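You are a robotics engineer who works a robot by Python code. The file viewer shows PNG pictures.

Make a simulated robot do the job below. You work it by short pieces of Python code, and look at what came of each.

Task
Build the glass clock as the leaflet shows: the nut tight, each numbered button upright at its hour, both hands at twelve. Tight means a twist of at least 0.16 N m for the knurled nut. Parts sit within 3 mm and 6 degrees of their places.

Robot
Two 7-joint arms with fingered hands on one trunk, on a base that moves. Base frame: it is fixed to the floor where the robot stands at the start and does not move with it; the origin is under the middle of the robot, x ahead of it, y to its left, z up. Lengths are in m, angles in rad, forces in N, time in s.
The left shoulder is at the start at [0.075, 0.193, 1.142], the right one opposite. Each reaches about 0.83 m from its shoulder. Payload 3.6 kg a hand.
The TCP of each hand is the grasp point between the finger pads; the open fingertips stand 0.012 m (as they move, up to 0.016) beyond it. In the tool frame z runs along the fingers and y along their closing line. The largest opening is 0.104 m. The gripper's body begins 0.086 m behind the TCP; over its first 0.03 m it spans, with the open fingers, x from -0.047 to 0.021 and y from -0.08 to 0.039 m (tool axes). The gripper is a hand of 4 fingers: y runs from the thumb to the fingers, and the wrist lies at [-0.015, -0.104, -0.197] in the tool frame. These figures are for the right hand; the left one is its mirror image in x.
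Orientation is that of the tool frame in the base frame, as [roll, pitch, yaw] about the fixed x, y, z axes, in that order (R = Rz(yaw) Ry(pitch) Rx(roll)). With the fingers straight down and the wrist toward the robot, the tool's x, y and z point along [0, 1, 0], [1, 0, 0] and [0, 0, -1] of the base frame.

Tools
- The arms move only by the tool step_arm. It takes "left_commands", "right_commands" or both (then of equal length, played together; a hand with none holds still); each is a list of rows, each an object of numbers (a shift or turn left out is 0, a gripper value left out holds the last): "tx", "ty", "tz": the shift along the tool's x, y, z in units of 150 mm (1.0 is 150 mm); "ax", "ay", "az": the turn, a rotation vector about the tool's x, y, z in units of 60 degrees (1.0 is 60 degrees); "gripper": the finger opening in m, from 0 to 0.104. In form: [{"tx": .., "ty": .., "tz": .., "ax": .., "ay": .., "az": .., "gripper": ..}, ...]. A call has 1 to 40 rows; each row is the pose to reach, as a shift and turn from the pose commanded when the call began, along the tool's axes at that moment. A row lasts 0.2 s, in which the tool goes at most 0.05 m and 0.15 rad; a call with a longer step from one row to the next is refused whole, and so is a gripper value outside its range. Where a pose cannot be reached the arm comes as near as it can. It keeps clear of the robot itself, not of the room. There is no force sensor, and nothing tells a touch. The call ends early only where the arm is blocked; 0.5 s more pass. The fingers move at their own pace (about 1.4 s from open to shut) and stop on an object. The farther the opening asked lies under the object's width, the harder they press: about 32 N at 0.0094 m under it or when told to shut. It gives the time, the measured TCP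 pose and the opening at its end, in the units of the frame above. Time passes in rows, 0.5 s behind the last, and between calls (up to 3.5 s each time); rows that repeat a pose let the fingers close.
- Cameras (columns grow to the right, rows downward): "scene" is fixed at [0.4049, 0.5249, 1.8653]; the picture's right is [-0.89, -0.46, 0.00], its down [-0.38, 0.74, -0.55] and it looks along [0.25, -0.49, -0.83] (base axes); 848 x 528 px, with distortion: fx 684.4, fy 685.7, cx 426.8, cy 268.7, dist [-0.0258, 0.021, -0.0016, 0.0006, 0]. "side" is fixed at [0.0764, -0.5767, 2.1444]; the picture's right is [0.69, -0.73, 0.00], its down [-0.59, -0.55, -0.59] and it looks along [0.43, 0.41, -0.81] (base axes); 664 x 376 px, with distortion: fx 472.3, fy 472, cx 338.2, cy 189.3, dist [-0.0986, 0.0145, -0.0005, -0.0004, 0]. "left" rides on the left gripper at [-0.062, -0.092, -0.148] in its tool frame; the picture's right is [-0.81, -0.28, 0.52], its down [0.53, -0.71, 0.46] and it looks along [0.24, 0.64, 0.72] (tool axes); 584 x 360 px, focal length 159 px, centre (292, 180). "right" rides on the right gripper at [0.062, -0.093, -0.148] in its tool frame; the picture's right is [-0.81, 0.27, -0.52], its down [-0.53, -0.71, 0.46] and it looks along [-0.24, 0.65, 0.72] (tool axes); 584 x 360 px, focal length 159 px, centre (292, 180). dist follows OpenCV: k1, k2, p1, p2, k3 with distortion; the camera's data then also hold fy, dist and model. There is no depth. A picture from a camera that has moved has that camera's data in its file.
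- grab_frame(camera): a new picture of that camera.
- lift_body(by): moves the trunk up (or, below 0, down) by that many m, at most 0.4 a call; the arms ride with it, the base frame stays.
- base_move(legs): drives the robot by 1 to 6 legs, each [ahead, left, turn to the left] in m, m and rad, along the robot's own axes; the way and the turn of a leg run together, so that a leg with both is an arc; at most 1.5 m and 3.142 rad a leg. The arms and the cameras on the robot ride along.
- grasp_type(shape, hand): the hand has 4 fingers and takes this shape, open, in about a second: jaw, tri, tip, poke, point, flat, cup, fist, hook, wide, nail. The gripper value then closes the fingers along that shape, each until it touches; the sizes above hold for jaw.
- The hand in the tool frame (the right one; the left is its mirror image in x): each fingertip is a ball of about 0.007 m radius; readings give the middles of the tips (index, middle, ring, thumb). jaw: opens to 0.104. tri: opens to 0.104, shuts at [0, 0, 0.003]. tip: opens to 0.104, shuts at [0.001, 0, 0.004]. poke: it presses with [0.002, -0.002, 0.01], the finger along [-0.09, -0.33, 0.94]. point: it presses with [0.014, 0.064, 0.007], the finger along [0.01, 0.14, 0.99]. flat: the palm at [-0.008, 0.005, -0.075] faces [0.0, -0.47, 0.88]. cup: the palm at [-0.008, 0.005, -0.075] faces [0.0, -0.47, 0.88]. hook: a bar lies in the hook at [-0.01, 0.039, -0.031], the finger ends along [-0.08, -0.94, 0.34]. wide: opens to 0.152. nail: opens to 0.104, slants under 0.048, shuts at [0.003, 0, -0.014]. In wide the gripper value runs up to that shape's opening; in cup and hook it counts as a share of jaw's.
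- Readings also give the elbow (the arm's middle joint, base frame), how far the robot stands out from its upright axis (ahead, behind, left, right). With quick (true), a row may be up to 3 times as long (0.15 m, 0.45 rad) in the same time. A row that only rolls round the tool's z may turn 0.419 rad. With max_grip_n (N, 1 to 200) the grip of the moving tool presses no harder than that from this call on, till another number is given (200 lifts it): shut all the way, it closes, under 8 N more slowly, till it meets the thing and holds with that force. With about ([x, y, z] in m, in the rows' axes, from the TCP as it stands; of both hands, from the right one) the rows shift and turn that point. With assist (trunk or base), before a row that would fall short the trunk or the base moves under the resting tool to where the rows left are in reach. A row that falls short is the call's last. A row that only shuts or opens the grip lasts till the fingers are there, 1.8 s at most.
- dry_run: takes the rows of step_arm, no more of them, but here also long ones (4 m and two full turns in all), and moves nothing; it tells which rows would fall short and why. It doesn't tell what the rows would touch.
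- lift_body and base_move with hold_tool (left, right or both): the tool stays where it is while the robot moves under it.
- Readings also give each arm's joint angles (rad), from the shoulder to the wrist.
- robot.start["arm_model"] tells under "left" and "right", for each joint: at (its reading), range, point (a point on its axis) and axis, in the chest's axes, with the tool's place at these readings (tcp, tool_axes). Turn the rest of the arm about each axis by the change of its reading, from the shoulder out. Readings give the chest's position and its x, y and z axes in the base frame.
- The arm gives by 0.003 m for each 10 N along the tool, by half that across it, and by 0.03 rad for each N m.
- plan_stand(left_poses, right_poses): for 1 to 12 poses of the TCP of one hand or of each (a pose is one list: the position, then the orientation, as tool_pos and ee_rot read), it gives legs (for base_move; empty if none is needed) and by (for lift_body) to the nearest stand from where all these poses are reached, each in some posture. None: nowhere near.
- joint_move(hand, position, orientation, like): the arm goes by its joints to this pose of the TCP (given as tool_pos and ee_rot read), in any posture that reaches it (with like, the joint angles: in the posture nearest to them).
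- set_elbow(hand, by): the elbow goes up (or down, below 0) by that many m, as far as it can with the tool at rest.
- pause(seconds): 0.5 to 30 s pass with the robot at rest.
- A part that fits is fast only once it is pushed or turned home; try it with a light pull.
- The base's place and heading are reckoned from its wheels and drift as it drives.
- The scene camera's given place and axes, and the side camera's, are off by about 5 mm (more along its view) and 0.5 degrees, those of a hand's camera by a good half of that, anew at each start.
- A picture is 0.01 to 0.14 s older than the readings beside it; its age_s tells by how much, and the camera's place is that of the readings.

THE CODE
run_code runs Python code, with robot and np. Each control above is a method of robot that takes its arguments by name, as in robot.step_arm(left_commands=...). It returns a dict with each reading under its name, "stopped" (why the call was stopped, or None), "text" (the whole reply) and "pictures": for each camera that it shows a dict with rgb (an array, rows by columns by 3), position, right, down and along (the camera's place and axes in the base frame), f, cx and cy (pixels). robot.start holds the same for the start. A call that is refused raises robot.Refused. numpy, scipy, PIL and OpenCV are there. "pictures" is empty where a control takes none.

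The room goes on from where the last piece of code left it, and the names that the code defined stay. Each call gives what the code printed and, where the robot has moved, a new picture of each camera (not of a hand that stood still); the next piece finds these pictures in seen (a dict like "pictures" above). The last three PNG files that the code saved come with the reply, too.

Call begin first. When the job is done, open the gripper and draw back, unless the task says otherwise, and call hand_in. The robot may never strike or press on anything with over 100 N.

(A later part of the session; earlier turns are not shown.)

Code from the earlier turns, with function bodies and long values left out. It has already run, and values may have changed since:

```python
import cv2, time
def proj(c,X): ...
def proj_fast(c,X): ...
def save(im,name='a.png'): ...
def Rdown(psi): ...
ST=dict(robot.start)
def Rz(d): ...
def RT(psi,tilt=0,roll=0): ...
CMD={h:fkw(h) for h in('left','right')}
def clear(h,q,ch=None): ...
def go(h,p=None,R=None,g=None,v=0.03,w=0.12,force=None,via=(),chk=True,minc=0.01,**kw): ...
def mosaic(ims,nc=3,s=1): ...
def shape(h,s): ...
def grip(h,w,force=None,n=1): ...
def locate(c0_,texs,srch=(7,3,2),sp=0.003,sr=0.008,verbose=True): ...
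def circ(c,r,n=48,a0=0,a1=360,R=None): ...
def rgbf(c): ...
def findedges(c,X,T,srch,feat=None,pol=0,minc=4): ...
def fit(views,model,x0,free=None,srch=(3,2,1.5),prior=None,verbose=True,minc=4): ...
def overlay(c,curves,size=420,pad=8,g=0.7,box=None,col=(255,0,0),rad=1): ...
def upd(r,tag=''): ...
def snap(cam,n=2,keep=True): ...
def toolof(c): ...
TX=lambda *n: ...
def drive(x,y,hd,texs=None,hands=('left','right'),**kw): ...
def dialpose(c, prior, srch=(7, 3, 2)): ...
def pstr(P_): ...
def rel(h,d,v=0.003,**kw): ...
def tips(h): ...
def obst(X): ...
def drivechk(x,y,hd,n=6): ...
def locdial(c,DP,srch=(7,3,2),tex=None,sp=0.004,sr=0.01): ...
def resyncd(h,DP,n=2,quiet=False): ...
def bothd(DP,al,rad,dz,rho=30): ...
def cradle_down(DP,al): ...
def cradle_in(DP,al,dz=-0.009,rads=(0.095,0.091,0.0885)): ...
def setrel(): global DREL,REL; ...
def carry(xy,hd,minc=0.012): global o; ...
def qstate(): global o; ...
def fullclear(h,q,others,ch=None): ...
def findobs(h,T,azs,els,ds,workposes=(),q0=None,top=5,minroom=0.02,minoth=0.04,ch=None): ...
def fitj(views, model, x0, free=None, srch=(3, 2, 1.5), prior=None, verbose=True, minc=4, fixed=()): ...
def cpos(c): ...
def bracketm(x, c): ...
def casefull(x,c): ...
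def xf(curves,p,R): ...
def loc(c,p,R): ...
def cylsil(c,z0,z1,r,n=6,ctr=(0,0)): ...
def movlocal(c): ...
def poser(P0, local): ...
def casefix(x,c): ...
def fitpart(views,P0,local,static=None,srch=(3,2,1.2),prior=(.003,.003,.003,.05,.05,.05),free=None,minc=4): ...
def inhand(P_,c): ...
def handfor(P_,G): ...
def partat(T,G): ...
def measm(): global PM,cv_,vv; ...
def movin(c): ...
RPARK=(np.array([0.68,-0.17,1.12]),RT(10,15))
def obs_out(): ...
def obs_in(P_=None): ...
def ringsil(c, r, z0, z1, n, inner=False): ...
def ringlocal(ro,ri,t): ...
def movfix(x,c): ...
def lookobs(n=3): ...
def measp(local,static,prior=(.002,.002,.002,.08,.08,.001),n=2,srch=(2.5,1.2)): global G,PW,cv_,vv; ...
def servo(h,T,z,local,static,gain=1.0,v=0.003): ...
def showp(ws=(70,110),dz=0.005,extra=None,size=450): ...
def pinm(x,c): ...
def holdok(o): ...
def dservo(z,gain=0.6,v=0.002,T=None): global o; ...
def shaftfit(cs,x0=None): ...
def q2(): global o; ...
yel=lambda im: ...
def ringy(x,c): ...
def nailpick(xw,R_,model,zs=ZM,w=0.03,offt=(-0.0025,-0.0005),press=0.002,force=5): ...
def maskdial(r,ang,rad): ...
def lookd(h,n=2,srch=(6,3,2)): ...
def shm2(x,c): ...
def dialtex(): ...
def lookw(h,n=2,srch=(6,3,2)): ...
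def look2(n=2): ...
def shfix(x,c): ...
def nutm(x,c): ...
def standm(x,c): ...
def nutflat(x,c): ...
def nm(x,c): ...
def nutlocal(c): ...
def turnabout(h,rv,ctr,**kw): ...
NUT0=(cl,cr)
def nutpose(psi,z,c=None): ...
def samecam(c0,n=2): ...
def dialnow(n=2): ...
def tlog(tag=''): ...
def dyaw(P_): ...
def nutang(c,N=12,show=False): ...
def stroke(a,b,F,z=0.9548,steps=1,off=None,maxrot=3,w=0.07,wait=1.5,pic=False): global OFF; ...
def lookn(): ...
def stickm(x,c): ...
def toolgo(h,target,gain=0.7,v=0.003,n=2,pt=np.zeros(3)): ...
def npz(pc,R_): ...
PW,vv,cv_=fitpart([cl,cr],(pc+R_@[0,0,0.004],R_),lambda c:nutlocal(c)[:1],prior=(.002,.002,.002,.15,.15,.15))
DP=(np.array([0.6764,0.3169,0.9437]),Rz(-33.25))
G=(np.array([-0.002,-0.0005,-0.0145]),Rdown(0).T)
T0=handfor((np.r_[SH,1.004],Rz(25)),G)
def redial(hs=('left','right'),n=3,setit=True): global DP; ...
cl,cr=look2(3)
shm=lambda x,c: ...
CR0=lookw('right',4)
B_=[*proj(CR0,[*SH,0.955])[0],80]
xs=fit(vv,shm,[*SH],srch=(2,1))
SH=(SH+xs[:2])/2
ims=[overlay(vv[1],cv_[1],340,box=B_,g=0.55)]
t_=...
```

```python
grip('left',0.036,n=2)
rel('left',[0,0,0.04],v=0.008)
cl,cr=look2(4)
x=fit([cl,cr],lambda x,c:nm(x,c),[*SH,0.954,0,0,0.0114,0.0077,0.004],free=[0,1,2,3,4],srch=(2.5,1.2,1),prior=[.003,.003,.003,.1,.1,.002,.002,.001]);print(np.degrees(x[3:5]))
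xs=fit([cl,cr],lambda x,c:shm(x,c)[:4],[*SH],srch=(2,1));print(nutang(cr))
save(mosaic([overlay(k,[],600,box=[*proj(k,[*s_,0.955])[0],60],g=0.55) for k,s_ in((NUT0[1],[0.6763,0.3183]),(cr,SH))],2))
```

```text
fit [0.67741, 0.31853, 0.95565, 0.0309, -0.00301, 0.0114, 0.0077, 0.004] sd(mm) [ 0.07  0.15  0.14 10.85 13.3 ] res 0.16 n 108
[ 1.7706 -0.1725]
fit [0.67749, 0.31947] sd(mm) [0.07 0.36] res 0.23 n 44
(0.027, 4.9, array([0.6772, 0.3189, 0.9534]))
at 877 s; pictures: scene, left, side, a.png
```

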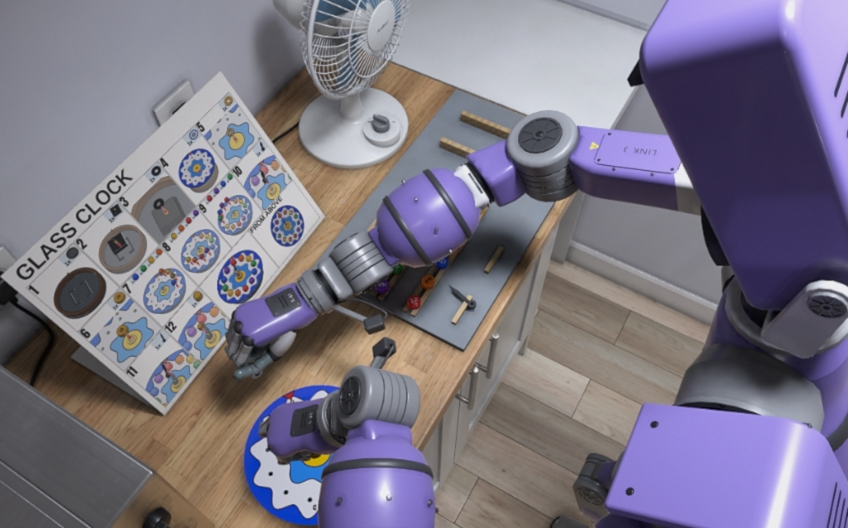

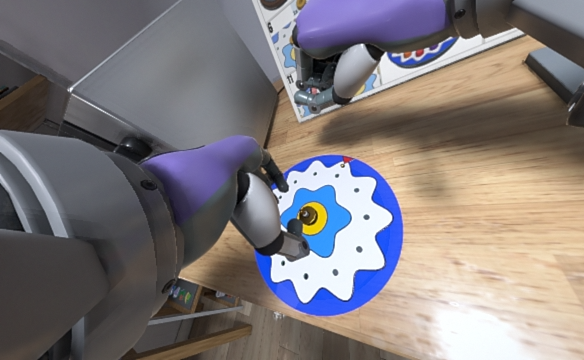

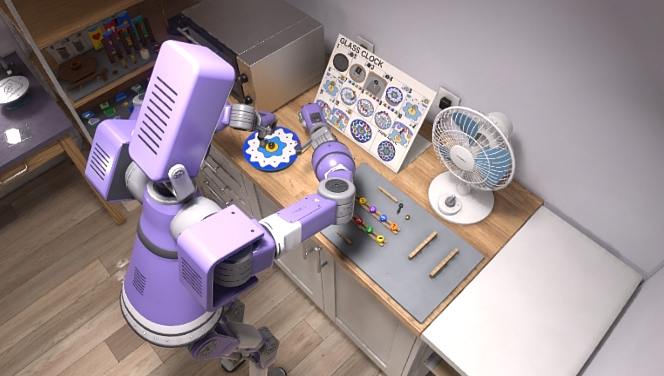

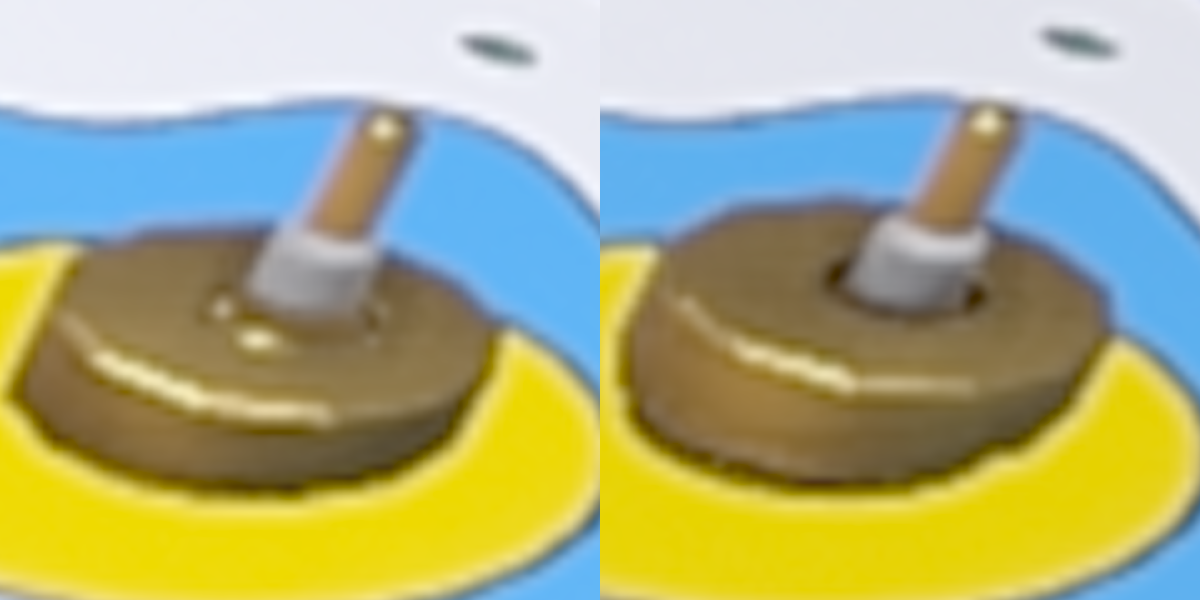

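```python
SH=np.array([0.67745,0.3188])
shape('left','tri');CT=np.array([-0.0003,-0.0012,0])
NZ=0.9556
def nutang(c,N=12):
    x=fit([c],lambda x,c:nm(x,c),[*SH,NZ,0,0,0.0114,0.0077,0.004],free=[2],srch=(2.5,1.2),prior=[.001,.001,.003,.1,.1,.002,.002,.001],verbose=False)
    l=loc(c,x[:3],np.eye(3));out=[]
    X,T=ringsil(l,0.0114,-0.0077,0,180);a=np.arctan2(X[:,1],X[:,0]);X=X+x[:3]
    uv,n,ok,b=findedges(c,X,T,1.3);u0=proj_fast(c,X);ur=(proj_fast(c,X+1e-3*np.c_[np.cos(a),np.sin(a),0*a])-u0);g=(ur*n).sum(1)
    d=((uv-u0)*n).sum(1)/g;ca=np.arctan2(l['position'][1],l['position'][0]);da=np.abs((a-ca+np.pi)%(2*np.pi)-np.pi)
    for sel in(da<np.radians(75),da>np.radians(110)):
        o_=ok&sel&(b>10)
        A=np.c_[np.cos(N*a),np.sin(N*a),np.ones_like(a),np.cos(a),np.sin(a),np.cos(2*a),np.sin(2*a),np.cos(3*a),np.sin(3*a)][o_]
        w=np.abs(g[o_]);s=np.linalg.lstsq(A*w[:,None],d[o_]*w,rcond=None)[0];out.append((round(float(np.hypot(*s[:2])),3),round(float(np.degrees(np.arctan2(s[1],s[0]))/N%(360/N)),1)))
    return out,round(float(x[2]),5)
def lookn():
    global NZ
    go('left',*nutpose(20,0.985),via=[(np.r_[CMD['left'][0][:2],0.975],None)],v=0.012,w=0.14,chk=False)
    c=samecam(CR0,4);r=nutang(c);NZ=r[1];P_=dialpose(c,DP);print('NUT',r,'dial',pstr(P_));lookn.c=c;return r
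def stroke(a,b,F,z=0.957,steps=1,maxrot=2.5,w=0.07,wait=1.0,w0=0.033):
    go('left',*nutpose(a,z+0.005),via=[(np.r_[CMD['left'][0][:2],max(z+0.005,CMD['left'][0][2])],None)],g=w0,force=F,v=0.006,w=0.14,chk=False)
    p,R=toolof(lookw('left',2));e=p-CMD['left'][0];c0=SH-0.8*e[:2];zc=z-e[2]
    go('left',*nutpose(a,zc,c0),v=0.003,chk=False)
    grip('left',0.0,force=F,n=2);upd(robot.pause(seconds=wait));P_=tlog('shut %.4f'%ST['left_grip_width']);y0=dyaw(P_);stroke.c0=dialnow.c
    for ps in np.linspace(a,b,steps+1)[1:]:
        go('left',*nutpose(ps,zc,c0),w=w,chk=False);P_=tlog('%d %.4f'%(ps,ST['left_grip_width']))
        if P_ is None or abs(dyaw(P_)-y0)>maxrot: break
    stroke.c1=dialnow.c
    grip('left',w0,n=1);rel('left',[0,0,0.006],v=0.003);return P_
lookn();ims=[overlay(lookn.c,[],340,box=B_,g=0.55)]
for k in range(3):
    P_=stroke(30,-70,4,steps=2);lookn();ims.append(overlay(lookn.c,[],340,box=B_,g=0.55))
    if abs(dyaw(P_)-dyaw(DP))>2.5: break
save(mosaic(ims,4))
```

```text
NUT ([(0.134, 28.2), (0.028, 25.8)], 0.95497) dial [0.6769 0.318  0.9431] yaw -33.41 tilt [ 0.08 -0.24]
shut 0.0151 dial [0.6769 0.318  0.9432] yaw -33.45 tilt [ 0.07 -0.31] | err mm [ 0.8 -0.4  2.7] mrad [ 2.9  3.5 -4.6] z 0.9574 [ -8.8  12.9   4.3   8.   11.3   5.    0.2 -19.7   3.4]
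-20 0.0125 dial [0.6762 0.3181 0.9434] yaw -33.55 tilt [ 0.07 -0.28] | err mm [-0.2 -0.5  2.3] mrad [-2.4  2.8 -3.5] z 0.957 [ -9.   11.3   3.6   9.   10.    3.5   0.2 -17.8   3.3]
-70 0.0129 dial [0.6768 0.3191 0.9431] yaw -33.99 tilt [-0.09 -0.47] | err mm [ 0.2 -2.4  2.3] mrad [-6.6  1.   9. ] z 0.957 [ -8.8   9.9   3.7   8.3  10.5   2.8   0.6 -19.    2.6]
NUT ([(0.153, 27.3), (0.063, 5.8)], 0.95514) dial [0.6765 0.3188 0.9432] yaw -33.69 tilt [ 0.02 -0.18]
shut 0.0124 dial [0.6772 0.319  0.9429] yaw -33.59 tilt [-0.15 -0.48] | err mm [ 0.1 -2.   4.3] mrad [ 0.1  5.1 -6.8] z 0.9579 [ -9.4  13.1   4.5   8.5  13.    3.6   1.  -19.4   4.3]
-20 0.0131 dial [0.6776 0.319  0.9429] yaw -34.20 tilt [ 0.03 -0.29] | err mm [-0.5 -1.4  3. ] mrad [-1.6  2.7  8.6] z 0.9566 [ -8.5  11.5   3.6   8.6  12.8   4.7  -0.5 -18.1   3.9]
-70 0.0136 dial [0.6779 0.319  0.9428] yaw -34.40 tilt [-0.03 -0.35] | err mm [-0.7 -2.   2.9] mrad [-5.   2.9  0.2] z 0.9565 [ -9.6  10.6   3.    8.8  11.2   3.6  -0.9 -17.7   3.4]
NUT ([(0.146, 3.6), (0.127, 2.8)], 0.95502) dial [0.6772 0.319  0.9431] yaw -34.30 tilt [ 0.09 -0.27]
shut 0.0339 dial [0.6776 0.3193 0.9424] yaw -34.28 tilt [-0.57 -0.34] | err mm [-0.3 -1.6  3.2] mrad [ 2.7  7.  -8.2] z 0.9572 [ -9.4  23.9   3.5   8.5  24.    2.9   0.4 -23.4   3.1]
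-20 0.0345 dial [0.6775 0.3192 0.9429] yaw -34.35 tilt [-0.25 -0.34] | err mm [-0.6 -1.4  1.9] mrad [-2.6 -1.9 -4.8] z 0.9559 [ -9.4  23.9   4.2   8.5  24.    2.9  -1.7 -23.9   2.4]
-70 0.0320 dial [0.6776 0.3193 0.943 ] yaw -34.54 tilt [ 0.04 -0.19] | err mm [ 0.8 -1.7  2.7] mrad [ 2.  -1.4 10.4] z 0.9568 [ -9.4  23.9   4.2   9.   24.3   3.9  -0.2 -23.6   2.9]
NUT ([(0.195, 3.8), (0.14, 2.5)], 0.95545) dial [0.6773 0.3192 0.9435] yaw -34.22 tilt [-0.04 -0.28]
at 935 s; pictures: scene, left, side, a.png
```

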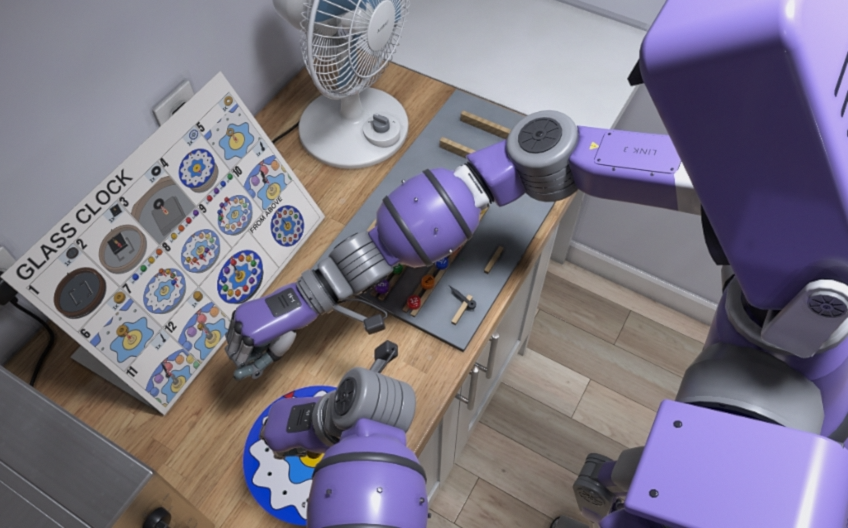

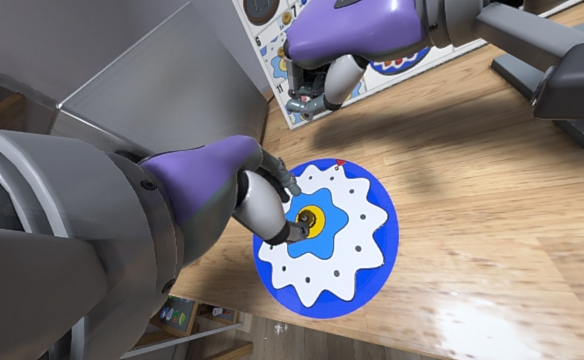

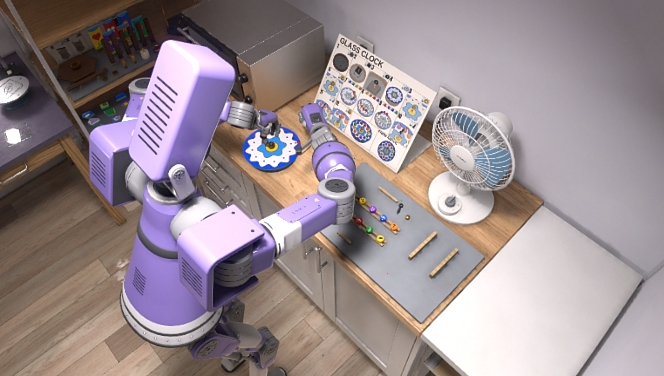

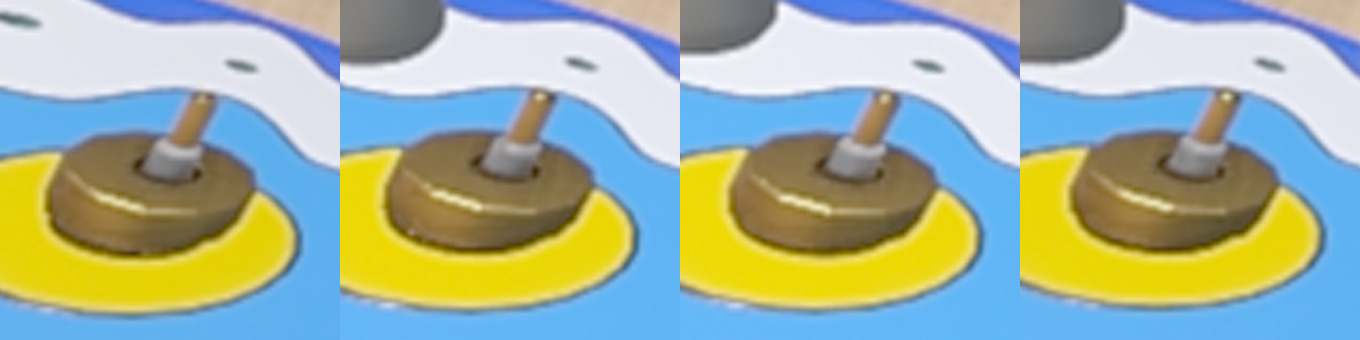

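```python
def nuth(c):
    # height of the nut's top under the top of the hour shaft and the minute shaft
    def m(x,c):
        p=np.r_[x[:2],x[2]];l=loc(c,p,np.eye(3));ca=np.degrees(np.arctan2(l['position'][1],l['position'][0]))
        return [circ(p,0.0114,30,ca+110,ca+250),circ(np.r_[x[:2],0.9728],0.0019,4,ca+140,ca+220)]+cylsil(c,0.9635,0.970,0.0019,8,ctr=x[:2])+cylsil(c,x[2]-0.006,x[2]-0.0015,0.0114,4,ctr=x[:2])
    x=fit([c],m,[*SH,NZ],srch=(2.5,1.2),prior=[.002,.002,.003],verbose=False);return x
def lookn():
    global NZ,SH,DP
    go('left',*nutpose(20,0.985),via=[(np.r_[CMD['left'][0][:2],0.975],None)],v=0.012,w=0.14,chk=False)
    c=samecam(CR0,4);P_=dialpose(c,DP);x=nuth(c);NZ=x[2];r=nutang(c);print('NUT',r[0],x.round(5),'dial',pstr(P_));lookn.c=c
    SH=SH+(P_[0][:2]-lookn.p0[:2]);DP=(np.r_[DP[0][:2]+P_[0][:2]-lookn.p0[:2],0.9437],Rz(dyaw(P_)));lookn.p0=P_[0];return r
lookn.p0=np.array([0.6769,0.318,0.9431])
print(nuth(CR0) if False else '', nuth(dict(NUT0[1])) )
lookn()
for a,b,F in((20,8,4),(20,8,8),(20,8,8)):
    print('stroke',a-b,F);stroke(a,b,F,z=0.958);lookn()
```

```text
[0.6765 0.3167 0.9546]
NUT [(0.142, 6.3), (0.051, 6.4)] [0.6774 0.3164 0.9565] dial [0.6772 0.3189 0.9431] yaw -34.19 tilt [ 0.08 -0.28]
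stroke 12 4
shut 0.0142 dial [0.6771 0.3192 0.943 ] yaw -34.31 tilt [-0.18 -0.29] | err mm [ 0.2 -0.5  2. ] mrad [ 1.1  4.9 -3.7] z 0.9582 [ -9.1  12.5   3.3   7.9  11.2   4.2   0.7 -20.    2. ]
8 0.0143 dial [0.677  0.3191 0.943 ] yaw -34.33 tilt [ 0.04 -0.23] | err mm [ 0.8 -0.1  1.1] mrad [3.3 5.2 1.2] z 0.9573 [ -9.1  12.5   3.3   7.9  11.2   4.2   0.7 -20.    2. ]
NUT [(0.268, 1.1), (0.158, 24.3)] [0.677  0.3167 0.9563] dial [0.6771 0.319  0.9431] yaw -34.26 tilt [ 0.11 -0.25]
stroke 12 8
shut 0.0130 dial [0.6783 0.3202 0.9424] yaw -34.23 tilt [-0.38 -0.44] | err mm [-0.9 -1.9  2.6] mrad [-2.2  3.4 -4.6] z 0.9573 [ -9.7  13.1   4.2   9.3  12.8   4.1   1.4 -18.6   3. ]
8 0.0135 dial [0.6784 0.3197 0.9429] yaw -34.26 tilt [-0.1  -0.41] | err mm [-0.9 -1.   2.1] mrad [-2.2  5.4  6.6] z 0.9569 [ -9.7  13.1   4.2   9.6  11.2   4.2  -1.6 -17.1   2.9]
NUT [(0.083, 12.4), (0.176, 13.4)] [0.6777 0.3167 0.9563] dial [0.678  0.3193 0.9429] yaw -34.00 tilt [ 0.07 -0.36]
stroke 12 8
shut 0.0129 dial [0.6773 0.319  0.9432] yaw -34.25 tilt [ 0.04 -0.37] | err mm [0.5 0.3 3.1] mrad [ 9.6  6.3 -9. ] z 0.9588 [ -9.4  10.9   4.6   8.8   9.8   3.    0.7 -20.4   2.8]
8 0.0128 dial [0.6773 0.3191 0.9429] yaw -34.32 tilt [ 0.11 -0.34] | err mm [0.9 0.3 2.3] mrad [ 9.   2.5 -2.3] z 0.958 [ -9.4  10.9   4.6   9.1   9.    3.1   0.2 -19.5   2.8]
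NUT [(0.175, 4.7), (0.193, 13.5)] [0.6777 0.3186 0.955 ] dial [0.6779 0.319  0.9431] yaw -34.23 tilt [ 0.08 -0.3 ]
at 964 s; pictures: scene, left, side
```

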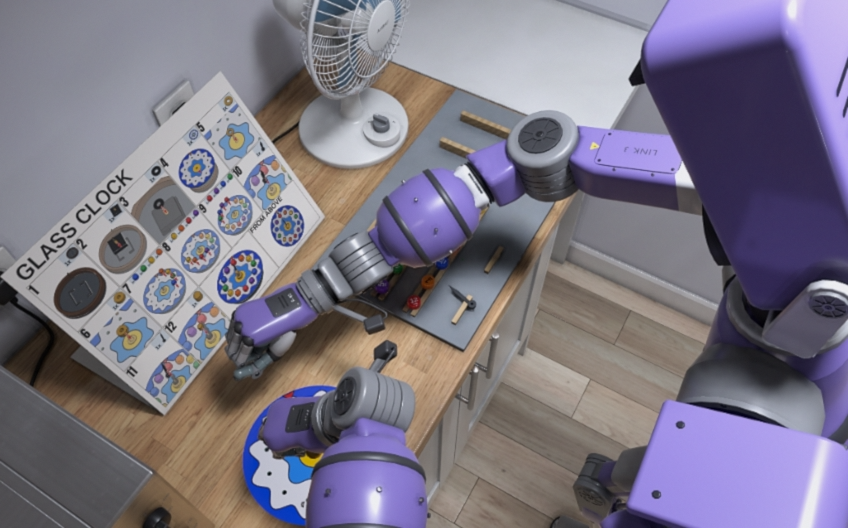

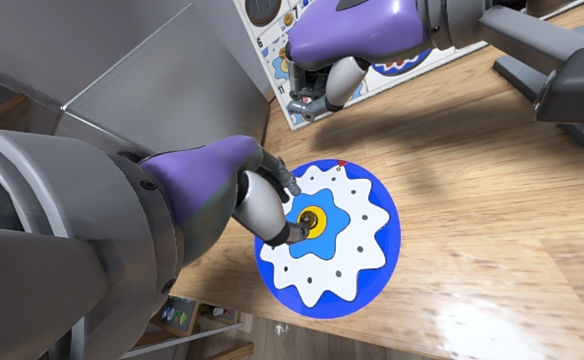

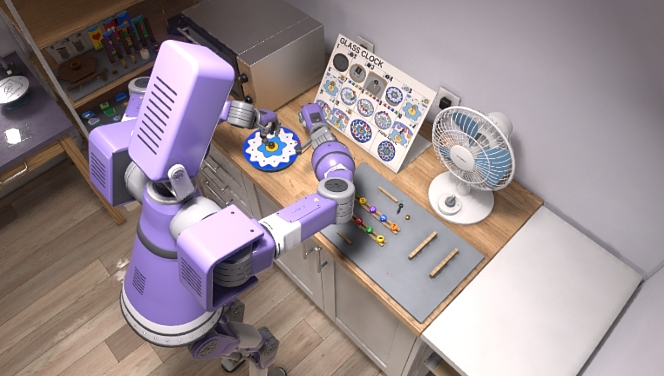

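```python
ims=[overlay(lookn.c,[],270,box=[*B_[:2],64],g=0.55)]
for k in range(4):
    y0=dyaw(DP);P_=stroke(30,-70,6,z=0.9578,steps=3);lookn();ims.append(overlay(lookn.c,[],270,box=[*B_[:2],64],g=0.55))
    if abs(dyaw(P_)-y0)>2.0: break
save(mosaic(ims,5))
```

```text
shut 0.0351 dial [0.6779 0.3192 0.9428] yaw -34.30 tilt [-0.24 -0.29] | err mm [ 1.  -1.4  1.7] mrad [ 2.9  5.8 -6.7] z 0.9574 [ -8.6  23.8   4.2   9.6  23.3   3.   -0.6 -24.    2.3]
-3 0.0351 dial [0.678  0.3195 0.9426] yaw -34.67 tilt [-0.29 -0.41] | err mm [0.8 0.2 1.7] mrad [ 3.4  1.2 -4.8] z 0.9574 [ -8.6  23.8   4.2   9.6  23.3   3.   -0.6 -24.    2.3]
-36 0.0352 dial [0.6779 0.3193 0.9433] yaw -34.55 tilt [ 0.04 -0.41] | err mm [-0.4 -0.7  0.6] mrad [4.9 0.7 7.4] z 0.9562 [ -9.   22.9   4.4   9.6  23.3   3.   -0.6 -24.    2.3]
-70 0.0352 dial [0.6779 0.3194 0.9428] yaw -34.66 tilt [-0.08 -0.49] | err mm [ 0.5 -1.8  1.7] mrad [-0.7 -1.7  0.7] z 0.9573 [ -9.1  24.6   4.    9.6  23.3   3.   -0.6 -24.    2.3]
NUT [(0.13, 26.2), (0.187, 13.5)] [0.6773 0.3179 0.9558] dial [0.6776 0.3192 0.9433] yaw -34.62 tilt [-0.01 -0.29]
shut 0.0172 dial [0.6778 0.3193 0.9428] yaw -34.54 tilt [-0.06 -0.45] | err mm [ 0.2 -0.6  1.7] mrad [-1.9  5.1 -8.8] z 0.9576 [ -9.2  11.9   2.2   9.1  11.8   4.3   0.1 -20.1   3.3]
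-3 0.0168 dial [0.6778 0.3193 0.9428] yaw -34.55 tilt [-0.09 -0.39] | err mm [ 0.5 -0.5  1.7] mrad [-1.1  1.5  4. ] z 0.9576 [ -8.8  13.3   4.3   9.1  11.8   4.3  -1.3 -19.9   3.2]
-36 0.0184 dial [0.6772 0.3192 0.9433] yaw -34.53 tilt [-0.03 -0.31] | err mm [ 1.2 -0.1  1.4] mrad [ 0.6  3.3 -6.7] z 0.9573 [ -8.8  13.3   4.3   9.   12.7   3.7   1.1 -18.8   2.4]
-70 0.0174 dial [0.6774 0.3194 0.943 ] yaw -34.55 tilt [-0.05 -0.41] | err mm [ 2.3 -1.2  0.2] mrad [-5.5 -3.3 13.7] z 0.9561 [ -9.4  14.1   3.9   9.   12.7   3.7   0.6 -18.9   2.3]
NUT [(0.315, 29.1), (0.167, 16.4)] [0.6768 0.3178 0.9554] dial [0.6773 0.3192 0.9431] yaw -34.42 tilt [ 0.08 -0.25]
shut 0.0158 dial [0.6776 0.3197 0.9428] yaw -34.39 tilt [-0.09 -0.5 ] | err mm [-0.3 -2.   2.4] mrad [-0.7  3.3 -9.5] z 0.9571 [ -9.2  12.5   3.8   9.2  12.8   4.    0.7 -18.7   3. ]
-3 0.0135 dial [0.6781 0.3199 0.943 ] yaw -34.81 tilt [-0.16 -0.38] | err mm [ 0.1 -0.9  2.6] mrad [ 2.6  5.5 -2.9] z 0.9574 [ -9.1  13.4   4.3   7.9  13.    4.5   0.6 -18.7   3. ]
-36 0.0143 dial [0.678  0.3197 0.9433] yaw -34.79 tilt [-0.11 -0.27] | err mm [-0.4 -1.6  1.8] mrad [ 4.1  6.1 -0.9] z 0.9566 [ -9.1  13.4   4.3   8.7  12.7   4.3   0.6 -18.7   3. ]
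-70 0.0142 dial [0.6776 0.32   0.943 ] yaw -34.80 tilt [-0.06 -0.28] | err mm [-0.1 -1.5  2.1] mrad [3.1 2.4 8.6] z 0.9568 [ -9.1  13.4   4.3   8.7  12.7   4.3   0.9 -18.3   2.7]
NUT [(0.167, 0.2), (0.181, 17.6)] [0.6767 0.3175 0.9557] dial [0.6774 0.3201 0.9428] yaw -34.69 tilt [ 0.06 -0.43]
shut 0.0138 dial [0.6778 0.3198 0.9428] yaw -34.83 tilt [-0.11 -0.48] | err mm [ 0.8 -0.3  0.9] mrad [ -2.4   0.8 -13. ] z 0.9578 [ -8.8  10.6   4.3   8.9  10.    4.1  -0.3 -21.5   3.2]
-3 0.0106 dial [0.677  0.3191 0.9431] yaw -34.41 tilt [-0.01 -0.25] | err mm [1.5 0.1 1. ] mrad [-2.4  0.1 -4.6] z 0.9579 [ -9.2   9.4   4.9   8.5   7.6   3.8  -0.9 -19.8   2.8]
-36 0.0113 dial [0.6767 0.3193 0.9434] yaw -34.31 tilt [-0.09 -0.32] | err mm [ 1.8 -1.1  1. ] mrad [ 0.6  1.3 -5.4] z 0.9579 [-10.6  10.3   5.    8.5   7.6   3.8  -0.6 -19.    3.4]
-70 0.0113 dial [0.677  0.32   0.9436] yaw -34.19 tilt [-0.28 -0.14] | err mm [ 2.8 -2.8 -0.6] mrad [-9.   0.8 -1.5] z 0.9564 [ -9.4  10.3   4.5   8.5   7.6   3.8  -0.6 -19.    3.4]
NUT [(0.111, 7.2), (0.399, 22.1)] [0.6767 0.3201 0.9541] dial [0.6773 0.3201 0.9429] yaw -34.17 tilt [ 0.02 -0.45]
at 1051 s; pictures: scene, side, a.png
```

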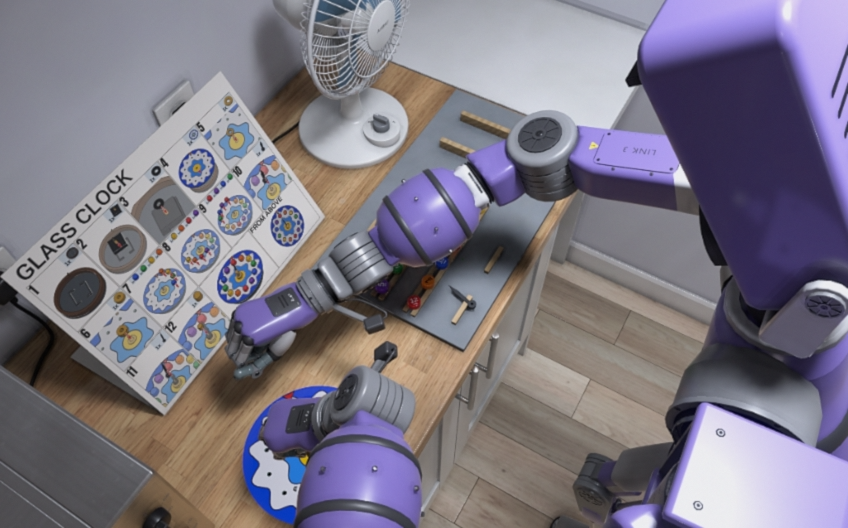

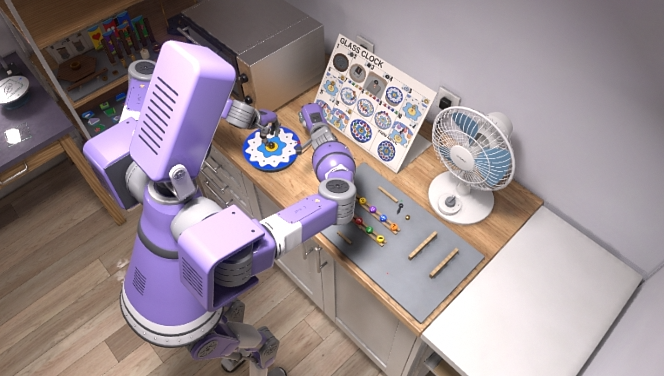

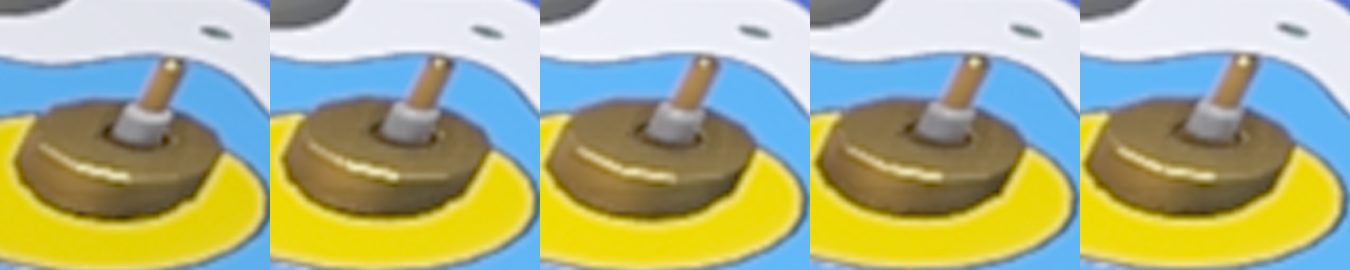

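```python
print(ST['left_joint angles'],ST['left_elbow'],ST['chest position'],ST['chest axes'],ST['trunk travel left (down, up)'],ST['right_joint angles'],clear('left',ST['left_joint angles']))
def tipuv(c,s):
    uv=proj(c,[*s,0.9722])[0];g=cv2.GaussianBlur(rgbf(c).mean(2),(0,0),0.6);x0,y0=int(uv[0])-4,int(uv[1])-3;w=g[y0:y0+8,x0:x0+9]
    return uv
A_=[(NUT0[1],[0.6763,0.3183]),(cr,[0.67745,0.3188]),(lookn.c,SH)]
save(mosaic([overlay(k,[],450,box=[*proj(k,[*s_,0.957])[0],56],g=0.55) for k,s_ in A_],3))
```

```text
[1.787, 1.033, -1.85, 2.142, 0.705, -1.318, 1.667] [0.4256, 0.5399, 1.2629] [0.2303, 0.0908, 1.2826] [[0.9649, 0.0188, -0.2619], [-0.0195, 0.9998, 0.0001], [0.2619, 0.005, 0.9651]] [-0.502, 0.035] [1.548, 0.134, -1.756, 1.072, -2.204, -0.117, -2.677] ((0.025, 'case/fing'), (0.059, 'cam/cam'))
at 1051 s; pictures: a.png
```

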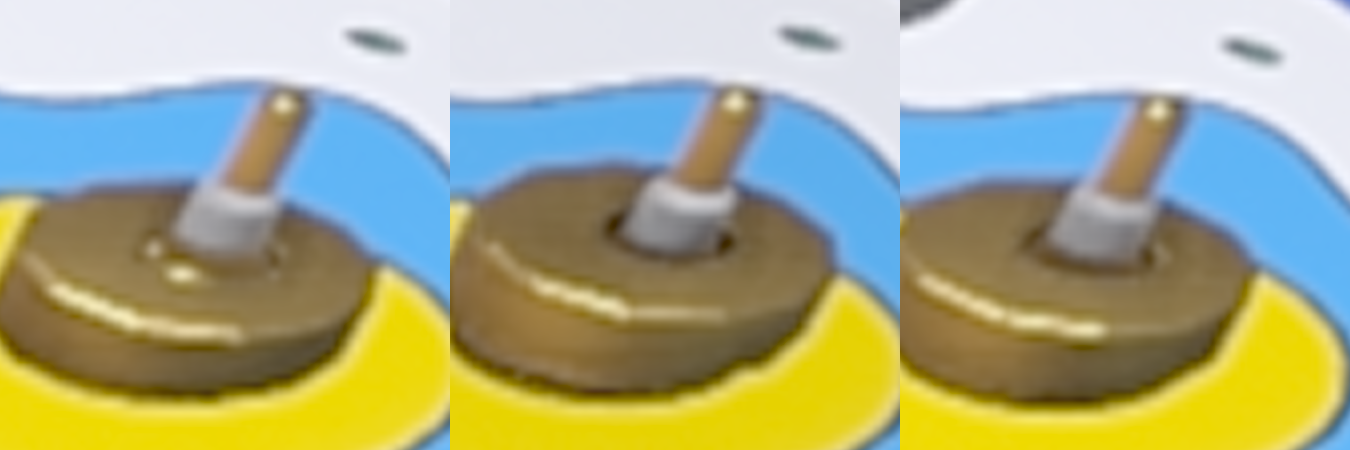

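```python
def stroke(a,b,F,z=0.957,steps=1,maxrot=2.5,w=0.07,wait=1.0,w0=0.033):
    go('left',*nutpose(a,z+0.005),via=[(np.r_[CMD['left'][0][:2],max(z+0.005,CMD['left'][0][2])],None)],g=w0,force=F,v=0.006,w=0.14,chk=False)
    p,R=toolof(lookw('left',2));e=p-CMD['left'][0];c0=SH-0.8*e[:2];zc=z-e[2]
    for k in range(3):
        go('left',*nutpose(a,zc,c0),v=0.003,chk=False)
        grip('left',0.0,force=F,n=2);upd(robot.pause(seconds=wait))
        if ST['left_grip_width']<0.024: break
        print('retry');grip('left',w0+0.004,n=1);rel('left',[0,0,0.004],v=0.003);grip('left',w0,n=1);zc+=0.0005
    P_=tlog('shut %.4f'%ST['left_grip_width']);y0=dyaw(P_);stroke.c0=dialnow.c
    for ps in np.linspace(a,b,steps+1)[1:]:
        go('left',*nutpose(ps,zc,c0),w=w,chk=False);P_=tlog('%d %.4f'%(ps,ST['left_grip_width']))
        if P_ is None or abs(dyaw(P_)-y0)>maxrot or toolof(tlog.cl)[0][2]>z+0.003: break
    stroke.c1=dialnow.c
    grip('left',w0,n=1);rel('left',[0,0,0.006],v=0.003);return P_
ims=[overlay(lookn.c,[],270,box=[*B_[:2],64],g=0.55)]
for k in range(4):
    y0=dyaw(DP);P_=stroke(30,-70,6,z=0.9572,steps=4);lookn();ims.append(overlay(lookn.c,[],270,box=[*B_[:2],64],g=0.55))
    if abs(dyaw(P_)-y0)>2.0: break
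save(mosaic(ims,5));print(ST['left_joint angles'],ST['left_elbow'])
```

```text
shut 0.0135 dial [0.6778 0.3198 0.943 ] yaw -34.53 tilt [-0.07 -0.47] | err mm [ 0.5 -0.4  1.9] mrad [  0.2   6.5 -10.7] z 0.9578 [ -9.8  10.9   3.8   8.   11.2   3.8   0.5 -21.1   3.3]
5 0.0149 dial [0.6775 0.3198 0.9429] yaw -34.50 tilt [-0.   -0.48] | err mm [ 0.7 -0.1  2.2] mrad [ 6.   3.5 -7.1] z 0.9581 [ -9.3  10.8   5.    8.   11.2   3.8   0.5 -21.1   3.3]
-20 0.0137 dial [0.6775 0.32   0.9431] yaw -34.29 tilt [-0.01 -0.49] | err mm [ 0.9 -0.7  1.6] mrad [-3.   0.5 -2.9] z 0.9575 [ -8.5  10.6   4.8   7.7  10.2   2.6   0.5 -21.1   3.3]
-45 0.0137 dial [0.6776 0.3202 0.9432] yaw -34.48 tilt [-0.1 -0.4] | err mm [ 0.8 -1.   1.5] mrad [-3.1  1.   5.1] z 0.9574 [-10.8  11.2   5.5   9.7  10.3   4.1   0.1 -19.9   3.1]
-70 0.0140 dial [0.6778 0.3201 0.9431] yaw -34.73 tilt [-0.06 -0.31] | err mm [ 0.5 -1.9  0.8] mrad [-2.3  3.8  1.3] z 0.9567 [ -9.4  10.5   3.8   9.7  10.4   3.4   1.  -18.3   2.1]
NUT [(0.173, 2.5), (0.368, 18.9)] [0.6767 0.3203 0.9539] dial [0.6772 0.3199 0.9432] yaw -34.73 tilt [ 0.07 -0.29]
shut 0.0124 dial [0.6776 0.3197 0.943 ] yaw -34.71 tilt [-0.1  -0.53] | err mm [ 0.4 -0.1  1.2] mrad [  2.3   2.9 -10.5] z 0.9575 [ -7.9   9.    3.7   8.6  10.1   4.3   0.1 -22.2   3.2]
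5 0.0130 dial [0.6771 0.3193 0.9432] yaw -34.47 tilt [-0.11 -0.4 ] | err mm [ 0.6 -0.3  0.9] mrad [0.9 1.2 4.9] z 0.9571 [ -9.5  10.8   3.7   9.    8.6   4.    0.1 -21.7   3.4]
-20 0.0124 dial [0.6769 0.3194 0.9431] yaw -34.40 tilt [-0.04 -0.43] | err mm [ 1.1 -0.1  1.1] mrad [ 1.4  1.5 -0.1] z 0.9573 [ -9.5  10.8   3.7   9.2   7.5   4.1   0.9 -19.7   2.7]
-45 0.0139 dial [0.677  0.3195 0.9439] yaw -34.46 tilt [-0.3  -0.24] | err mm [ 2.  -0.7  1.2] mrad [ 3.1 -2.1 -3.2] z 0.9575 [ -8.8  11.8   4.8   8.6   7.9   2.7   0.2 -19.6   3.6]
-70 0.0129 dial [0.6774 0.3205 0.9433] yaw -34.39 tilt [-0.29 -0.24] | err mm [ 2.6 -2.2  0.4] mrad [-5.2 -5.2  0.5] z 0.9566 [-10.1  11.4   5.2   8.6   7.9   2.7   0.2 -19.6   3.6]
NUT [(0.056, 8.7), (0.178, 19.6)] [0.6769 0.3174 0.9556] dial [0.6775 0.3198 0.9433] yaw -34.32 tilt [-0.03 -0.32]
shut 0.0153 dial [0.6778 0.32   0.943 ] yaw -34.47 tilt [-0.19 -0.51] | err mm [ 0.8 -0.   2. ] mrad [ 3.   5.6 -9.1] z 0.9571 [ -9.2  10.9   3.8   9.    8.7   3.6  -0.2 -20.8   3.3]
5 0.0153 dial [0.6768 0.3192 0.9425] yaw -34.39 tilt [ 0.06 -0.18] | err mm [ 1.3 -0.1  1.5] mrad [ 5.9  1.4 -8.7] z 0.9566 [ -9.2  10.9   3.8   9.    8.7   3.6  -0.2 -20.8   3.3]
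-20 0.0138 dial [0.6769 0.3196 0.9435] yaw -34.34 tilt [-0.12 -0.33] | err mm [ 0.7 -0.3  2.3] mrad [ 2.4 -0.4 -4.7] z 0.9575 [ -9.6  12.4   4.    8.7  10.    4.    0.6 -19.7   3. ]
-45 0.0138 dial [0.6772 0.3197 0.9431] yaw -34.48 tilt [-0.03 -0.27] | err mm [ 1.9 -1.3  1.4] mrad [-3.3  2.2 -2.1] z 0.9566 [ -9.6  12.4   4.    8.4   9.    4.6   1.4 -19.8   2.9]
-70 0.0122 dial [0.6771 0.3202 0.9434] yaw -34.72 tilt [-0.1  -0.52] | err mm [ 1.3 -2.5  1.9] mrad [-2.4  0.   3. ] z 0.9571 [ -9.   13.5   4.7   8.4   9.    4.6  -0.3 -19.2   3.5]
NUT [(0.205, 7.3), (0.996, 8.8)] [0.6766 0.3172 0.9553] dial [0.6773 0.3196 0.9431] yaw -34.56 tilt [-0.01 -0.42]
shut 0.0116 dial [0.6775 0.3194 0.943 ] yaw -34.60 tilt [ 0.05 -0.39] | err mm [1.  0.1 2.7] mrad [-2.4  1.6 -8.2] z 0.9577 [ -8.6   9.6   5.5   9.4  11.    4.    0.7 -21.1   3. ]
5 0.0115 dial [0.6775 0.3189 0.943 ] yaw -34.35 tilt [ 0.03 -0.33] | err mm [ 1.5 -0.2  2.5] mrad [ 0.7 -0.4  2.3] z 0.9575 [ -9.1  10.9   5.    8.9  10.1   4.3  -0.2 -21.7   2.8]
-20 0.0111 dial [0.6771 0.3193 0.9431] yaw -34.26 tilt [ 0.01 -0.51] | err mm [ 1.5 -0.1  2.7] mrad [ 0.  -2.  10.4] z 0.9577 [-10.1  11.2   5.4   8.9  10.1   4.3  -0.7 -20.5   3.5]
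-45 0.0111 dial [0.6771 0.3194 0.9431] yaw -34.35 tilt [-0.08 -0.51] | err mm [ 1.8 -1.1  2.4] mrad [-5.7 -5.2 -1.3] z 0.9574 [-10.1  11.2   5.4   8.9  10.1   4.3  -0.7 -20.5   3.5]
-70 0.0127 dial [0.6771 0.3195 0.9429] yaw -34.50 tilt [ 0.02 -0.37] | err mm [ 1.7 -2.2  1.4] mrad [-6.8 -0.7  6.4] z 0.9564 [-10.1  11.2   5.4   8.9  10.1   4.3  -0.7 -20.5   3.5]
NUT [(0.043, 20.1), (0.354, 20.5)] [0.6767 0.3194 0.9535] dial [0.6771 0.3192 0.9433] yaw -34.38 tilt [ 0.05 -0.2 ]
[1.843, 1.012, -1.934, 2.135, 0.705, -1.297, 1.705] [0.4312, 0.5398, 1.2708]
at 1120 s; pictures: scene, side, a.png
```

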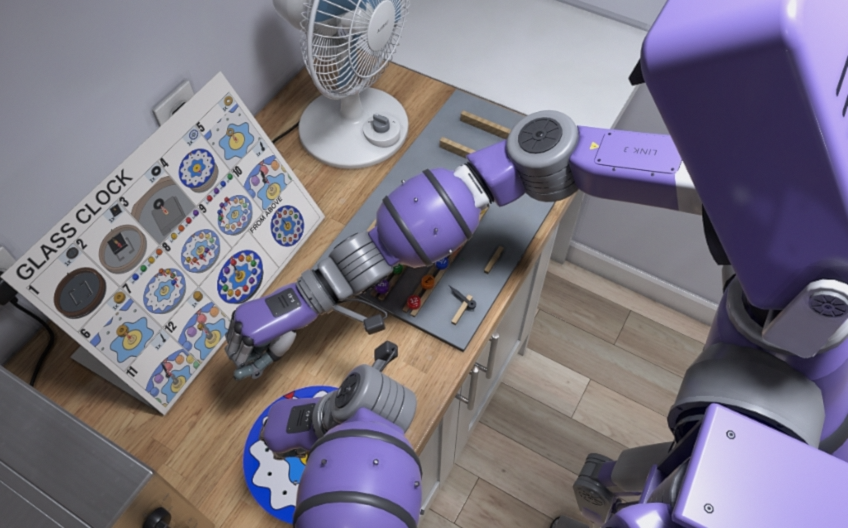

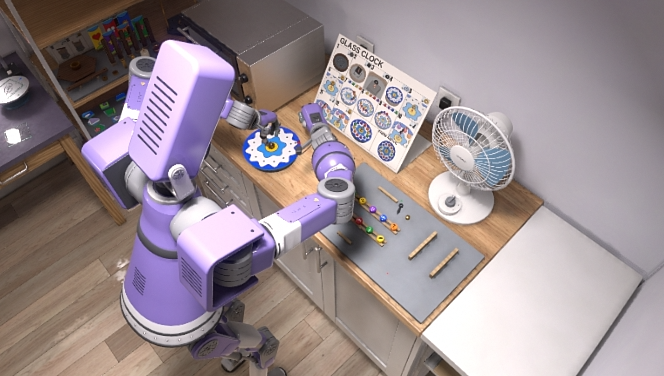

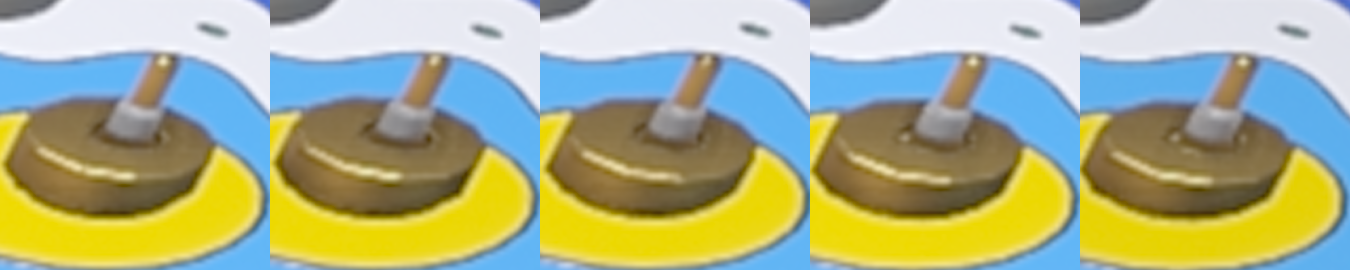

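```python
def bigv(c,s_,size=340): return overlay(c,[],size,box=[*proj(c,[*s_,0.957])[0],60],g=0.55)
ims=[bigv(NUT0[1],[0.6763,0.3183]),bigv(lookn.c,SH)]
for k in range(2):
    y0=dyaw(DP);P_=stroke(30,-70,6,z=0.957,steps=4);lookn();ims.append(bigv(lookn.c,SH))
    if abs(dyaw(P_)-y0)>2.0: break
save(mosaic(ims,4))
```

```text
shut 0.0141 dial [0.677  0.3191 0.9432] yaw -34.25 tilt [-0.01 -0.25] | err mm [ 0.8 -0.3  1.9] mrad [ 1.8  5.9 -9.2] z 0.9578 [ -8.4  11.5   4.1   8.3  10.7   3.2   0.7 -20.8   2.7]
5 0.0156 dial [0.6764 0.3193 0.9418] yaw -34.34 tilt [-0.   -0.38] | err mm [ 1.1 -0.3  1.9] mrad [ 4.6 -1.1 -5.1] z 0.9578 [ -7.8  11.7   3.6   8.7  10.1   3.9   0.7 -20.8   2.7]
-20 0.0144 dial [0.6768 0.3194 0.9432] yaw -34.26 tilt [ 0.01 -0.44] | err mm [ 1.4 -0.4  1.4] mrad [-1.3  4.3  5. ] z 0.9573 [ -8.9  11.4   3.8   8.   10.1   3.6   0.9 -19.4   2.9]
-45 0.0136 dial [0.6764 0.3196 0.9432] yaw -34.30 tilt [-0.08 -0.32] | err mm [ 2.2 -0.9  1.5] mrad [-2.6 -4.  -3.3] z 0.9573 [ -9.3  11.8   4.2   8.   10.1   3.6   1.  -20.    2.4]
-70 0.0136 dial [0.6769 0.3196 0.9432] yaw -34.43 tilt [ 0.01 -0.32] | err mm [ 1.7 -2.3  0.5] mrad [-2.4 -1.2  4.7] z 0.9564 [ -9.1  10.4   4.1   8.2  10.6   3.7   0.3 -19.9   3.1]
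NUT [(0.047, 3.6), (0.278, 20.2)] [0.6765 0.3174 0.9543] dial [0.6771 0.3193 0.9429] yaw -34.26 tilt [ 0.03 -0.22]
shut 0.0146 dial [0.6771 0.3194 0.9431] yaw -34.28 tilt [-0.01 -0.4 ] | err mm [ 0.7 -1.   3. ] mrad [ 0.6  2.1 -5.3] z 0.958 [ -8.7  11.2   4.1   8.9  12.7   4.1   0.3 -20.8   2.8]
5 0.0140 dial [0.6771 0.3194 0.9431] yaw -34.30 tilt [ 0.02 -0.23] | err mm [ 0.1 -0.7  2.4] mrad [1.5 3.4 2.4] z 0.9575 [ -9.7  12.6   3.7   8.9  12.7   4.1  -1.5 -20.    3.1]
-20 0.0161 dial [0.6773 0.3201 0.9431] yaw -34.62 tilt [-0.03 -0.5 ] | err mm [ 0.1 -0.6  1.7] mrad [-1.2  4.8  1.6] z 0.9568 [ -9.7  12.6   3.7   9.4  10.5   3.8  -0.3 -19.8   3.1]
-45 0.0136 dial [0.6776 0.3202 0.9431] yaw -34.83 tilt [-0.21 -0.47] | err mm [-0.  -1.3  1.7] mrad [ 4.1  3.4 -4.2] z 0.9568 [ -9.7  12.6   3.7   9.4  10.5   3.8  -0.3 -19.8   3.1]
-70 0.0131 dial [0.6775 0.3204 0.9429] yaw -34.86 tilt [-0.06 -0.36] | err mm [ 0.4 -1.6  1.9] mrad [1.6 0.9 7.6] z 0.957 [ -9.7  12.6   3.7   9.4  10.5   3.8  -1.7 -19.    3.1]
NUT [(0.065, 6.3), (0.119, 18.4)] [0.6767 0.3186 0.9539] dial [0.6772 0.3198 0.9432] yaw -34.65 tilt [ 0.03 -0.33]
at 1154 s; pictures: scene, side, a.png
```

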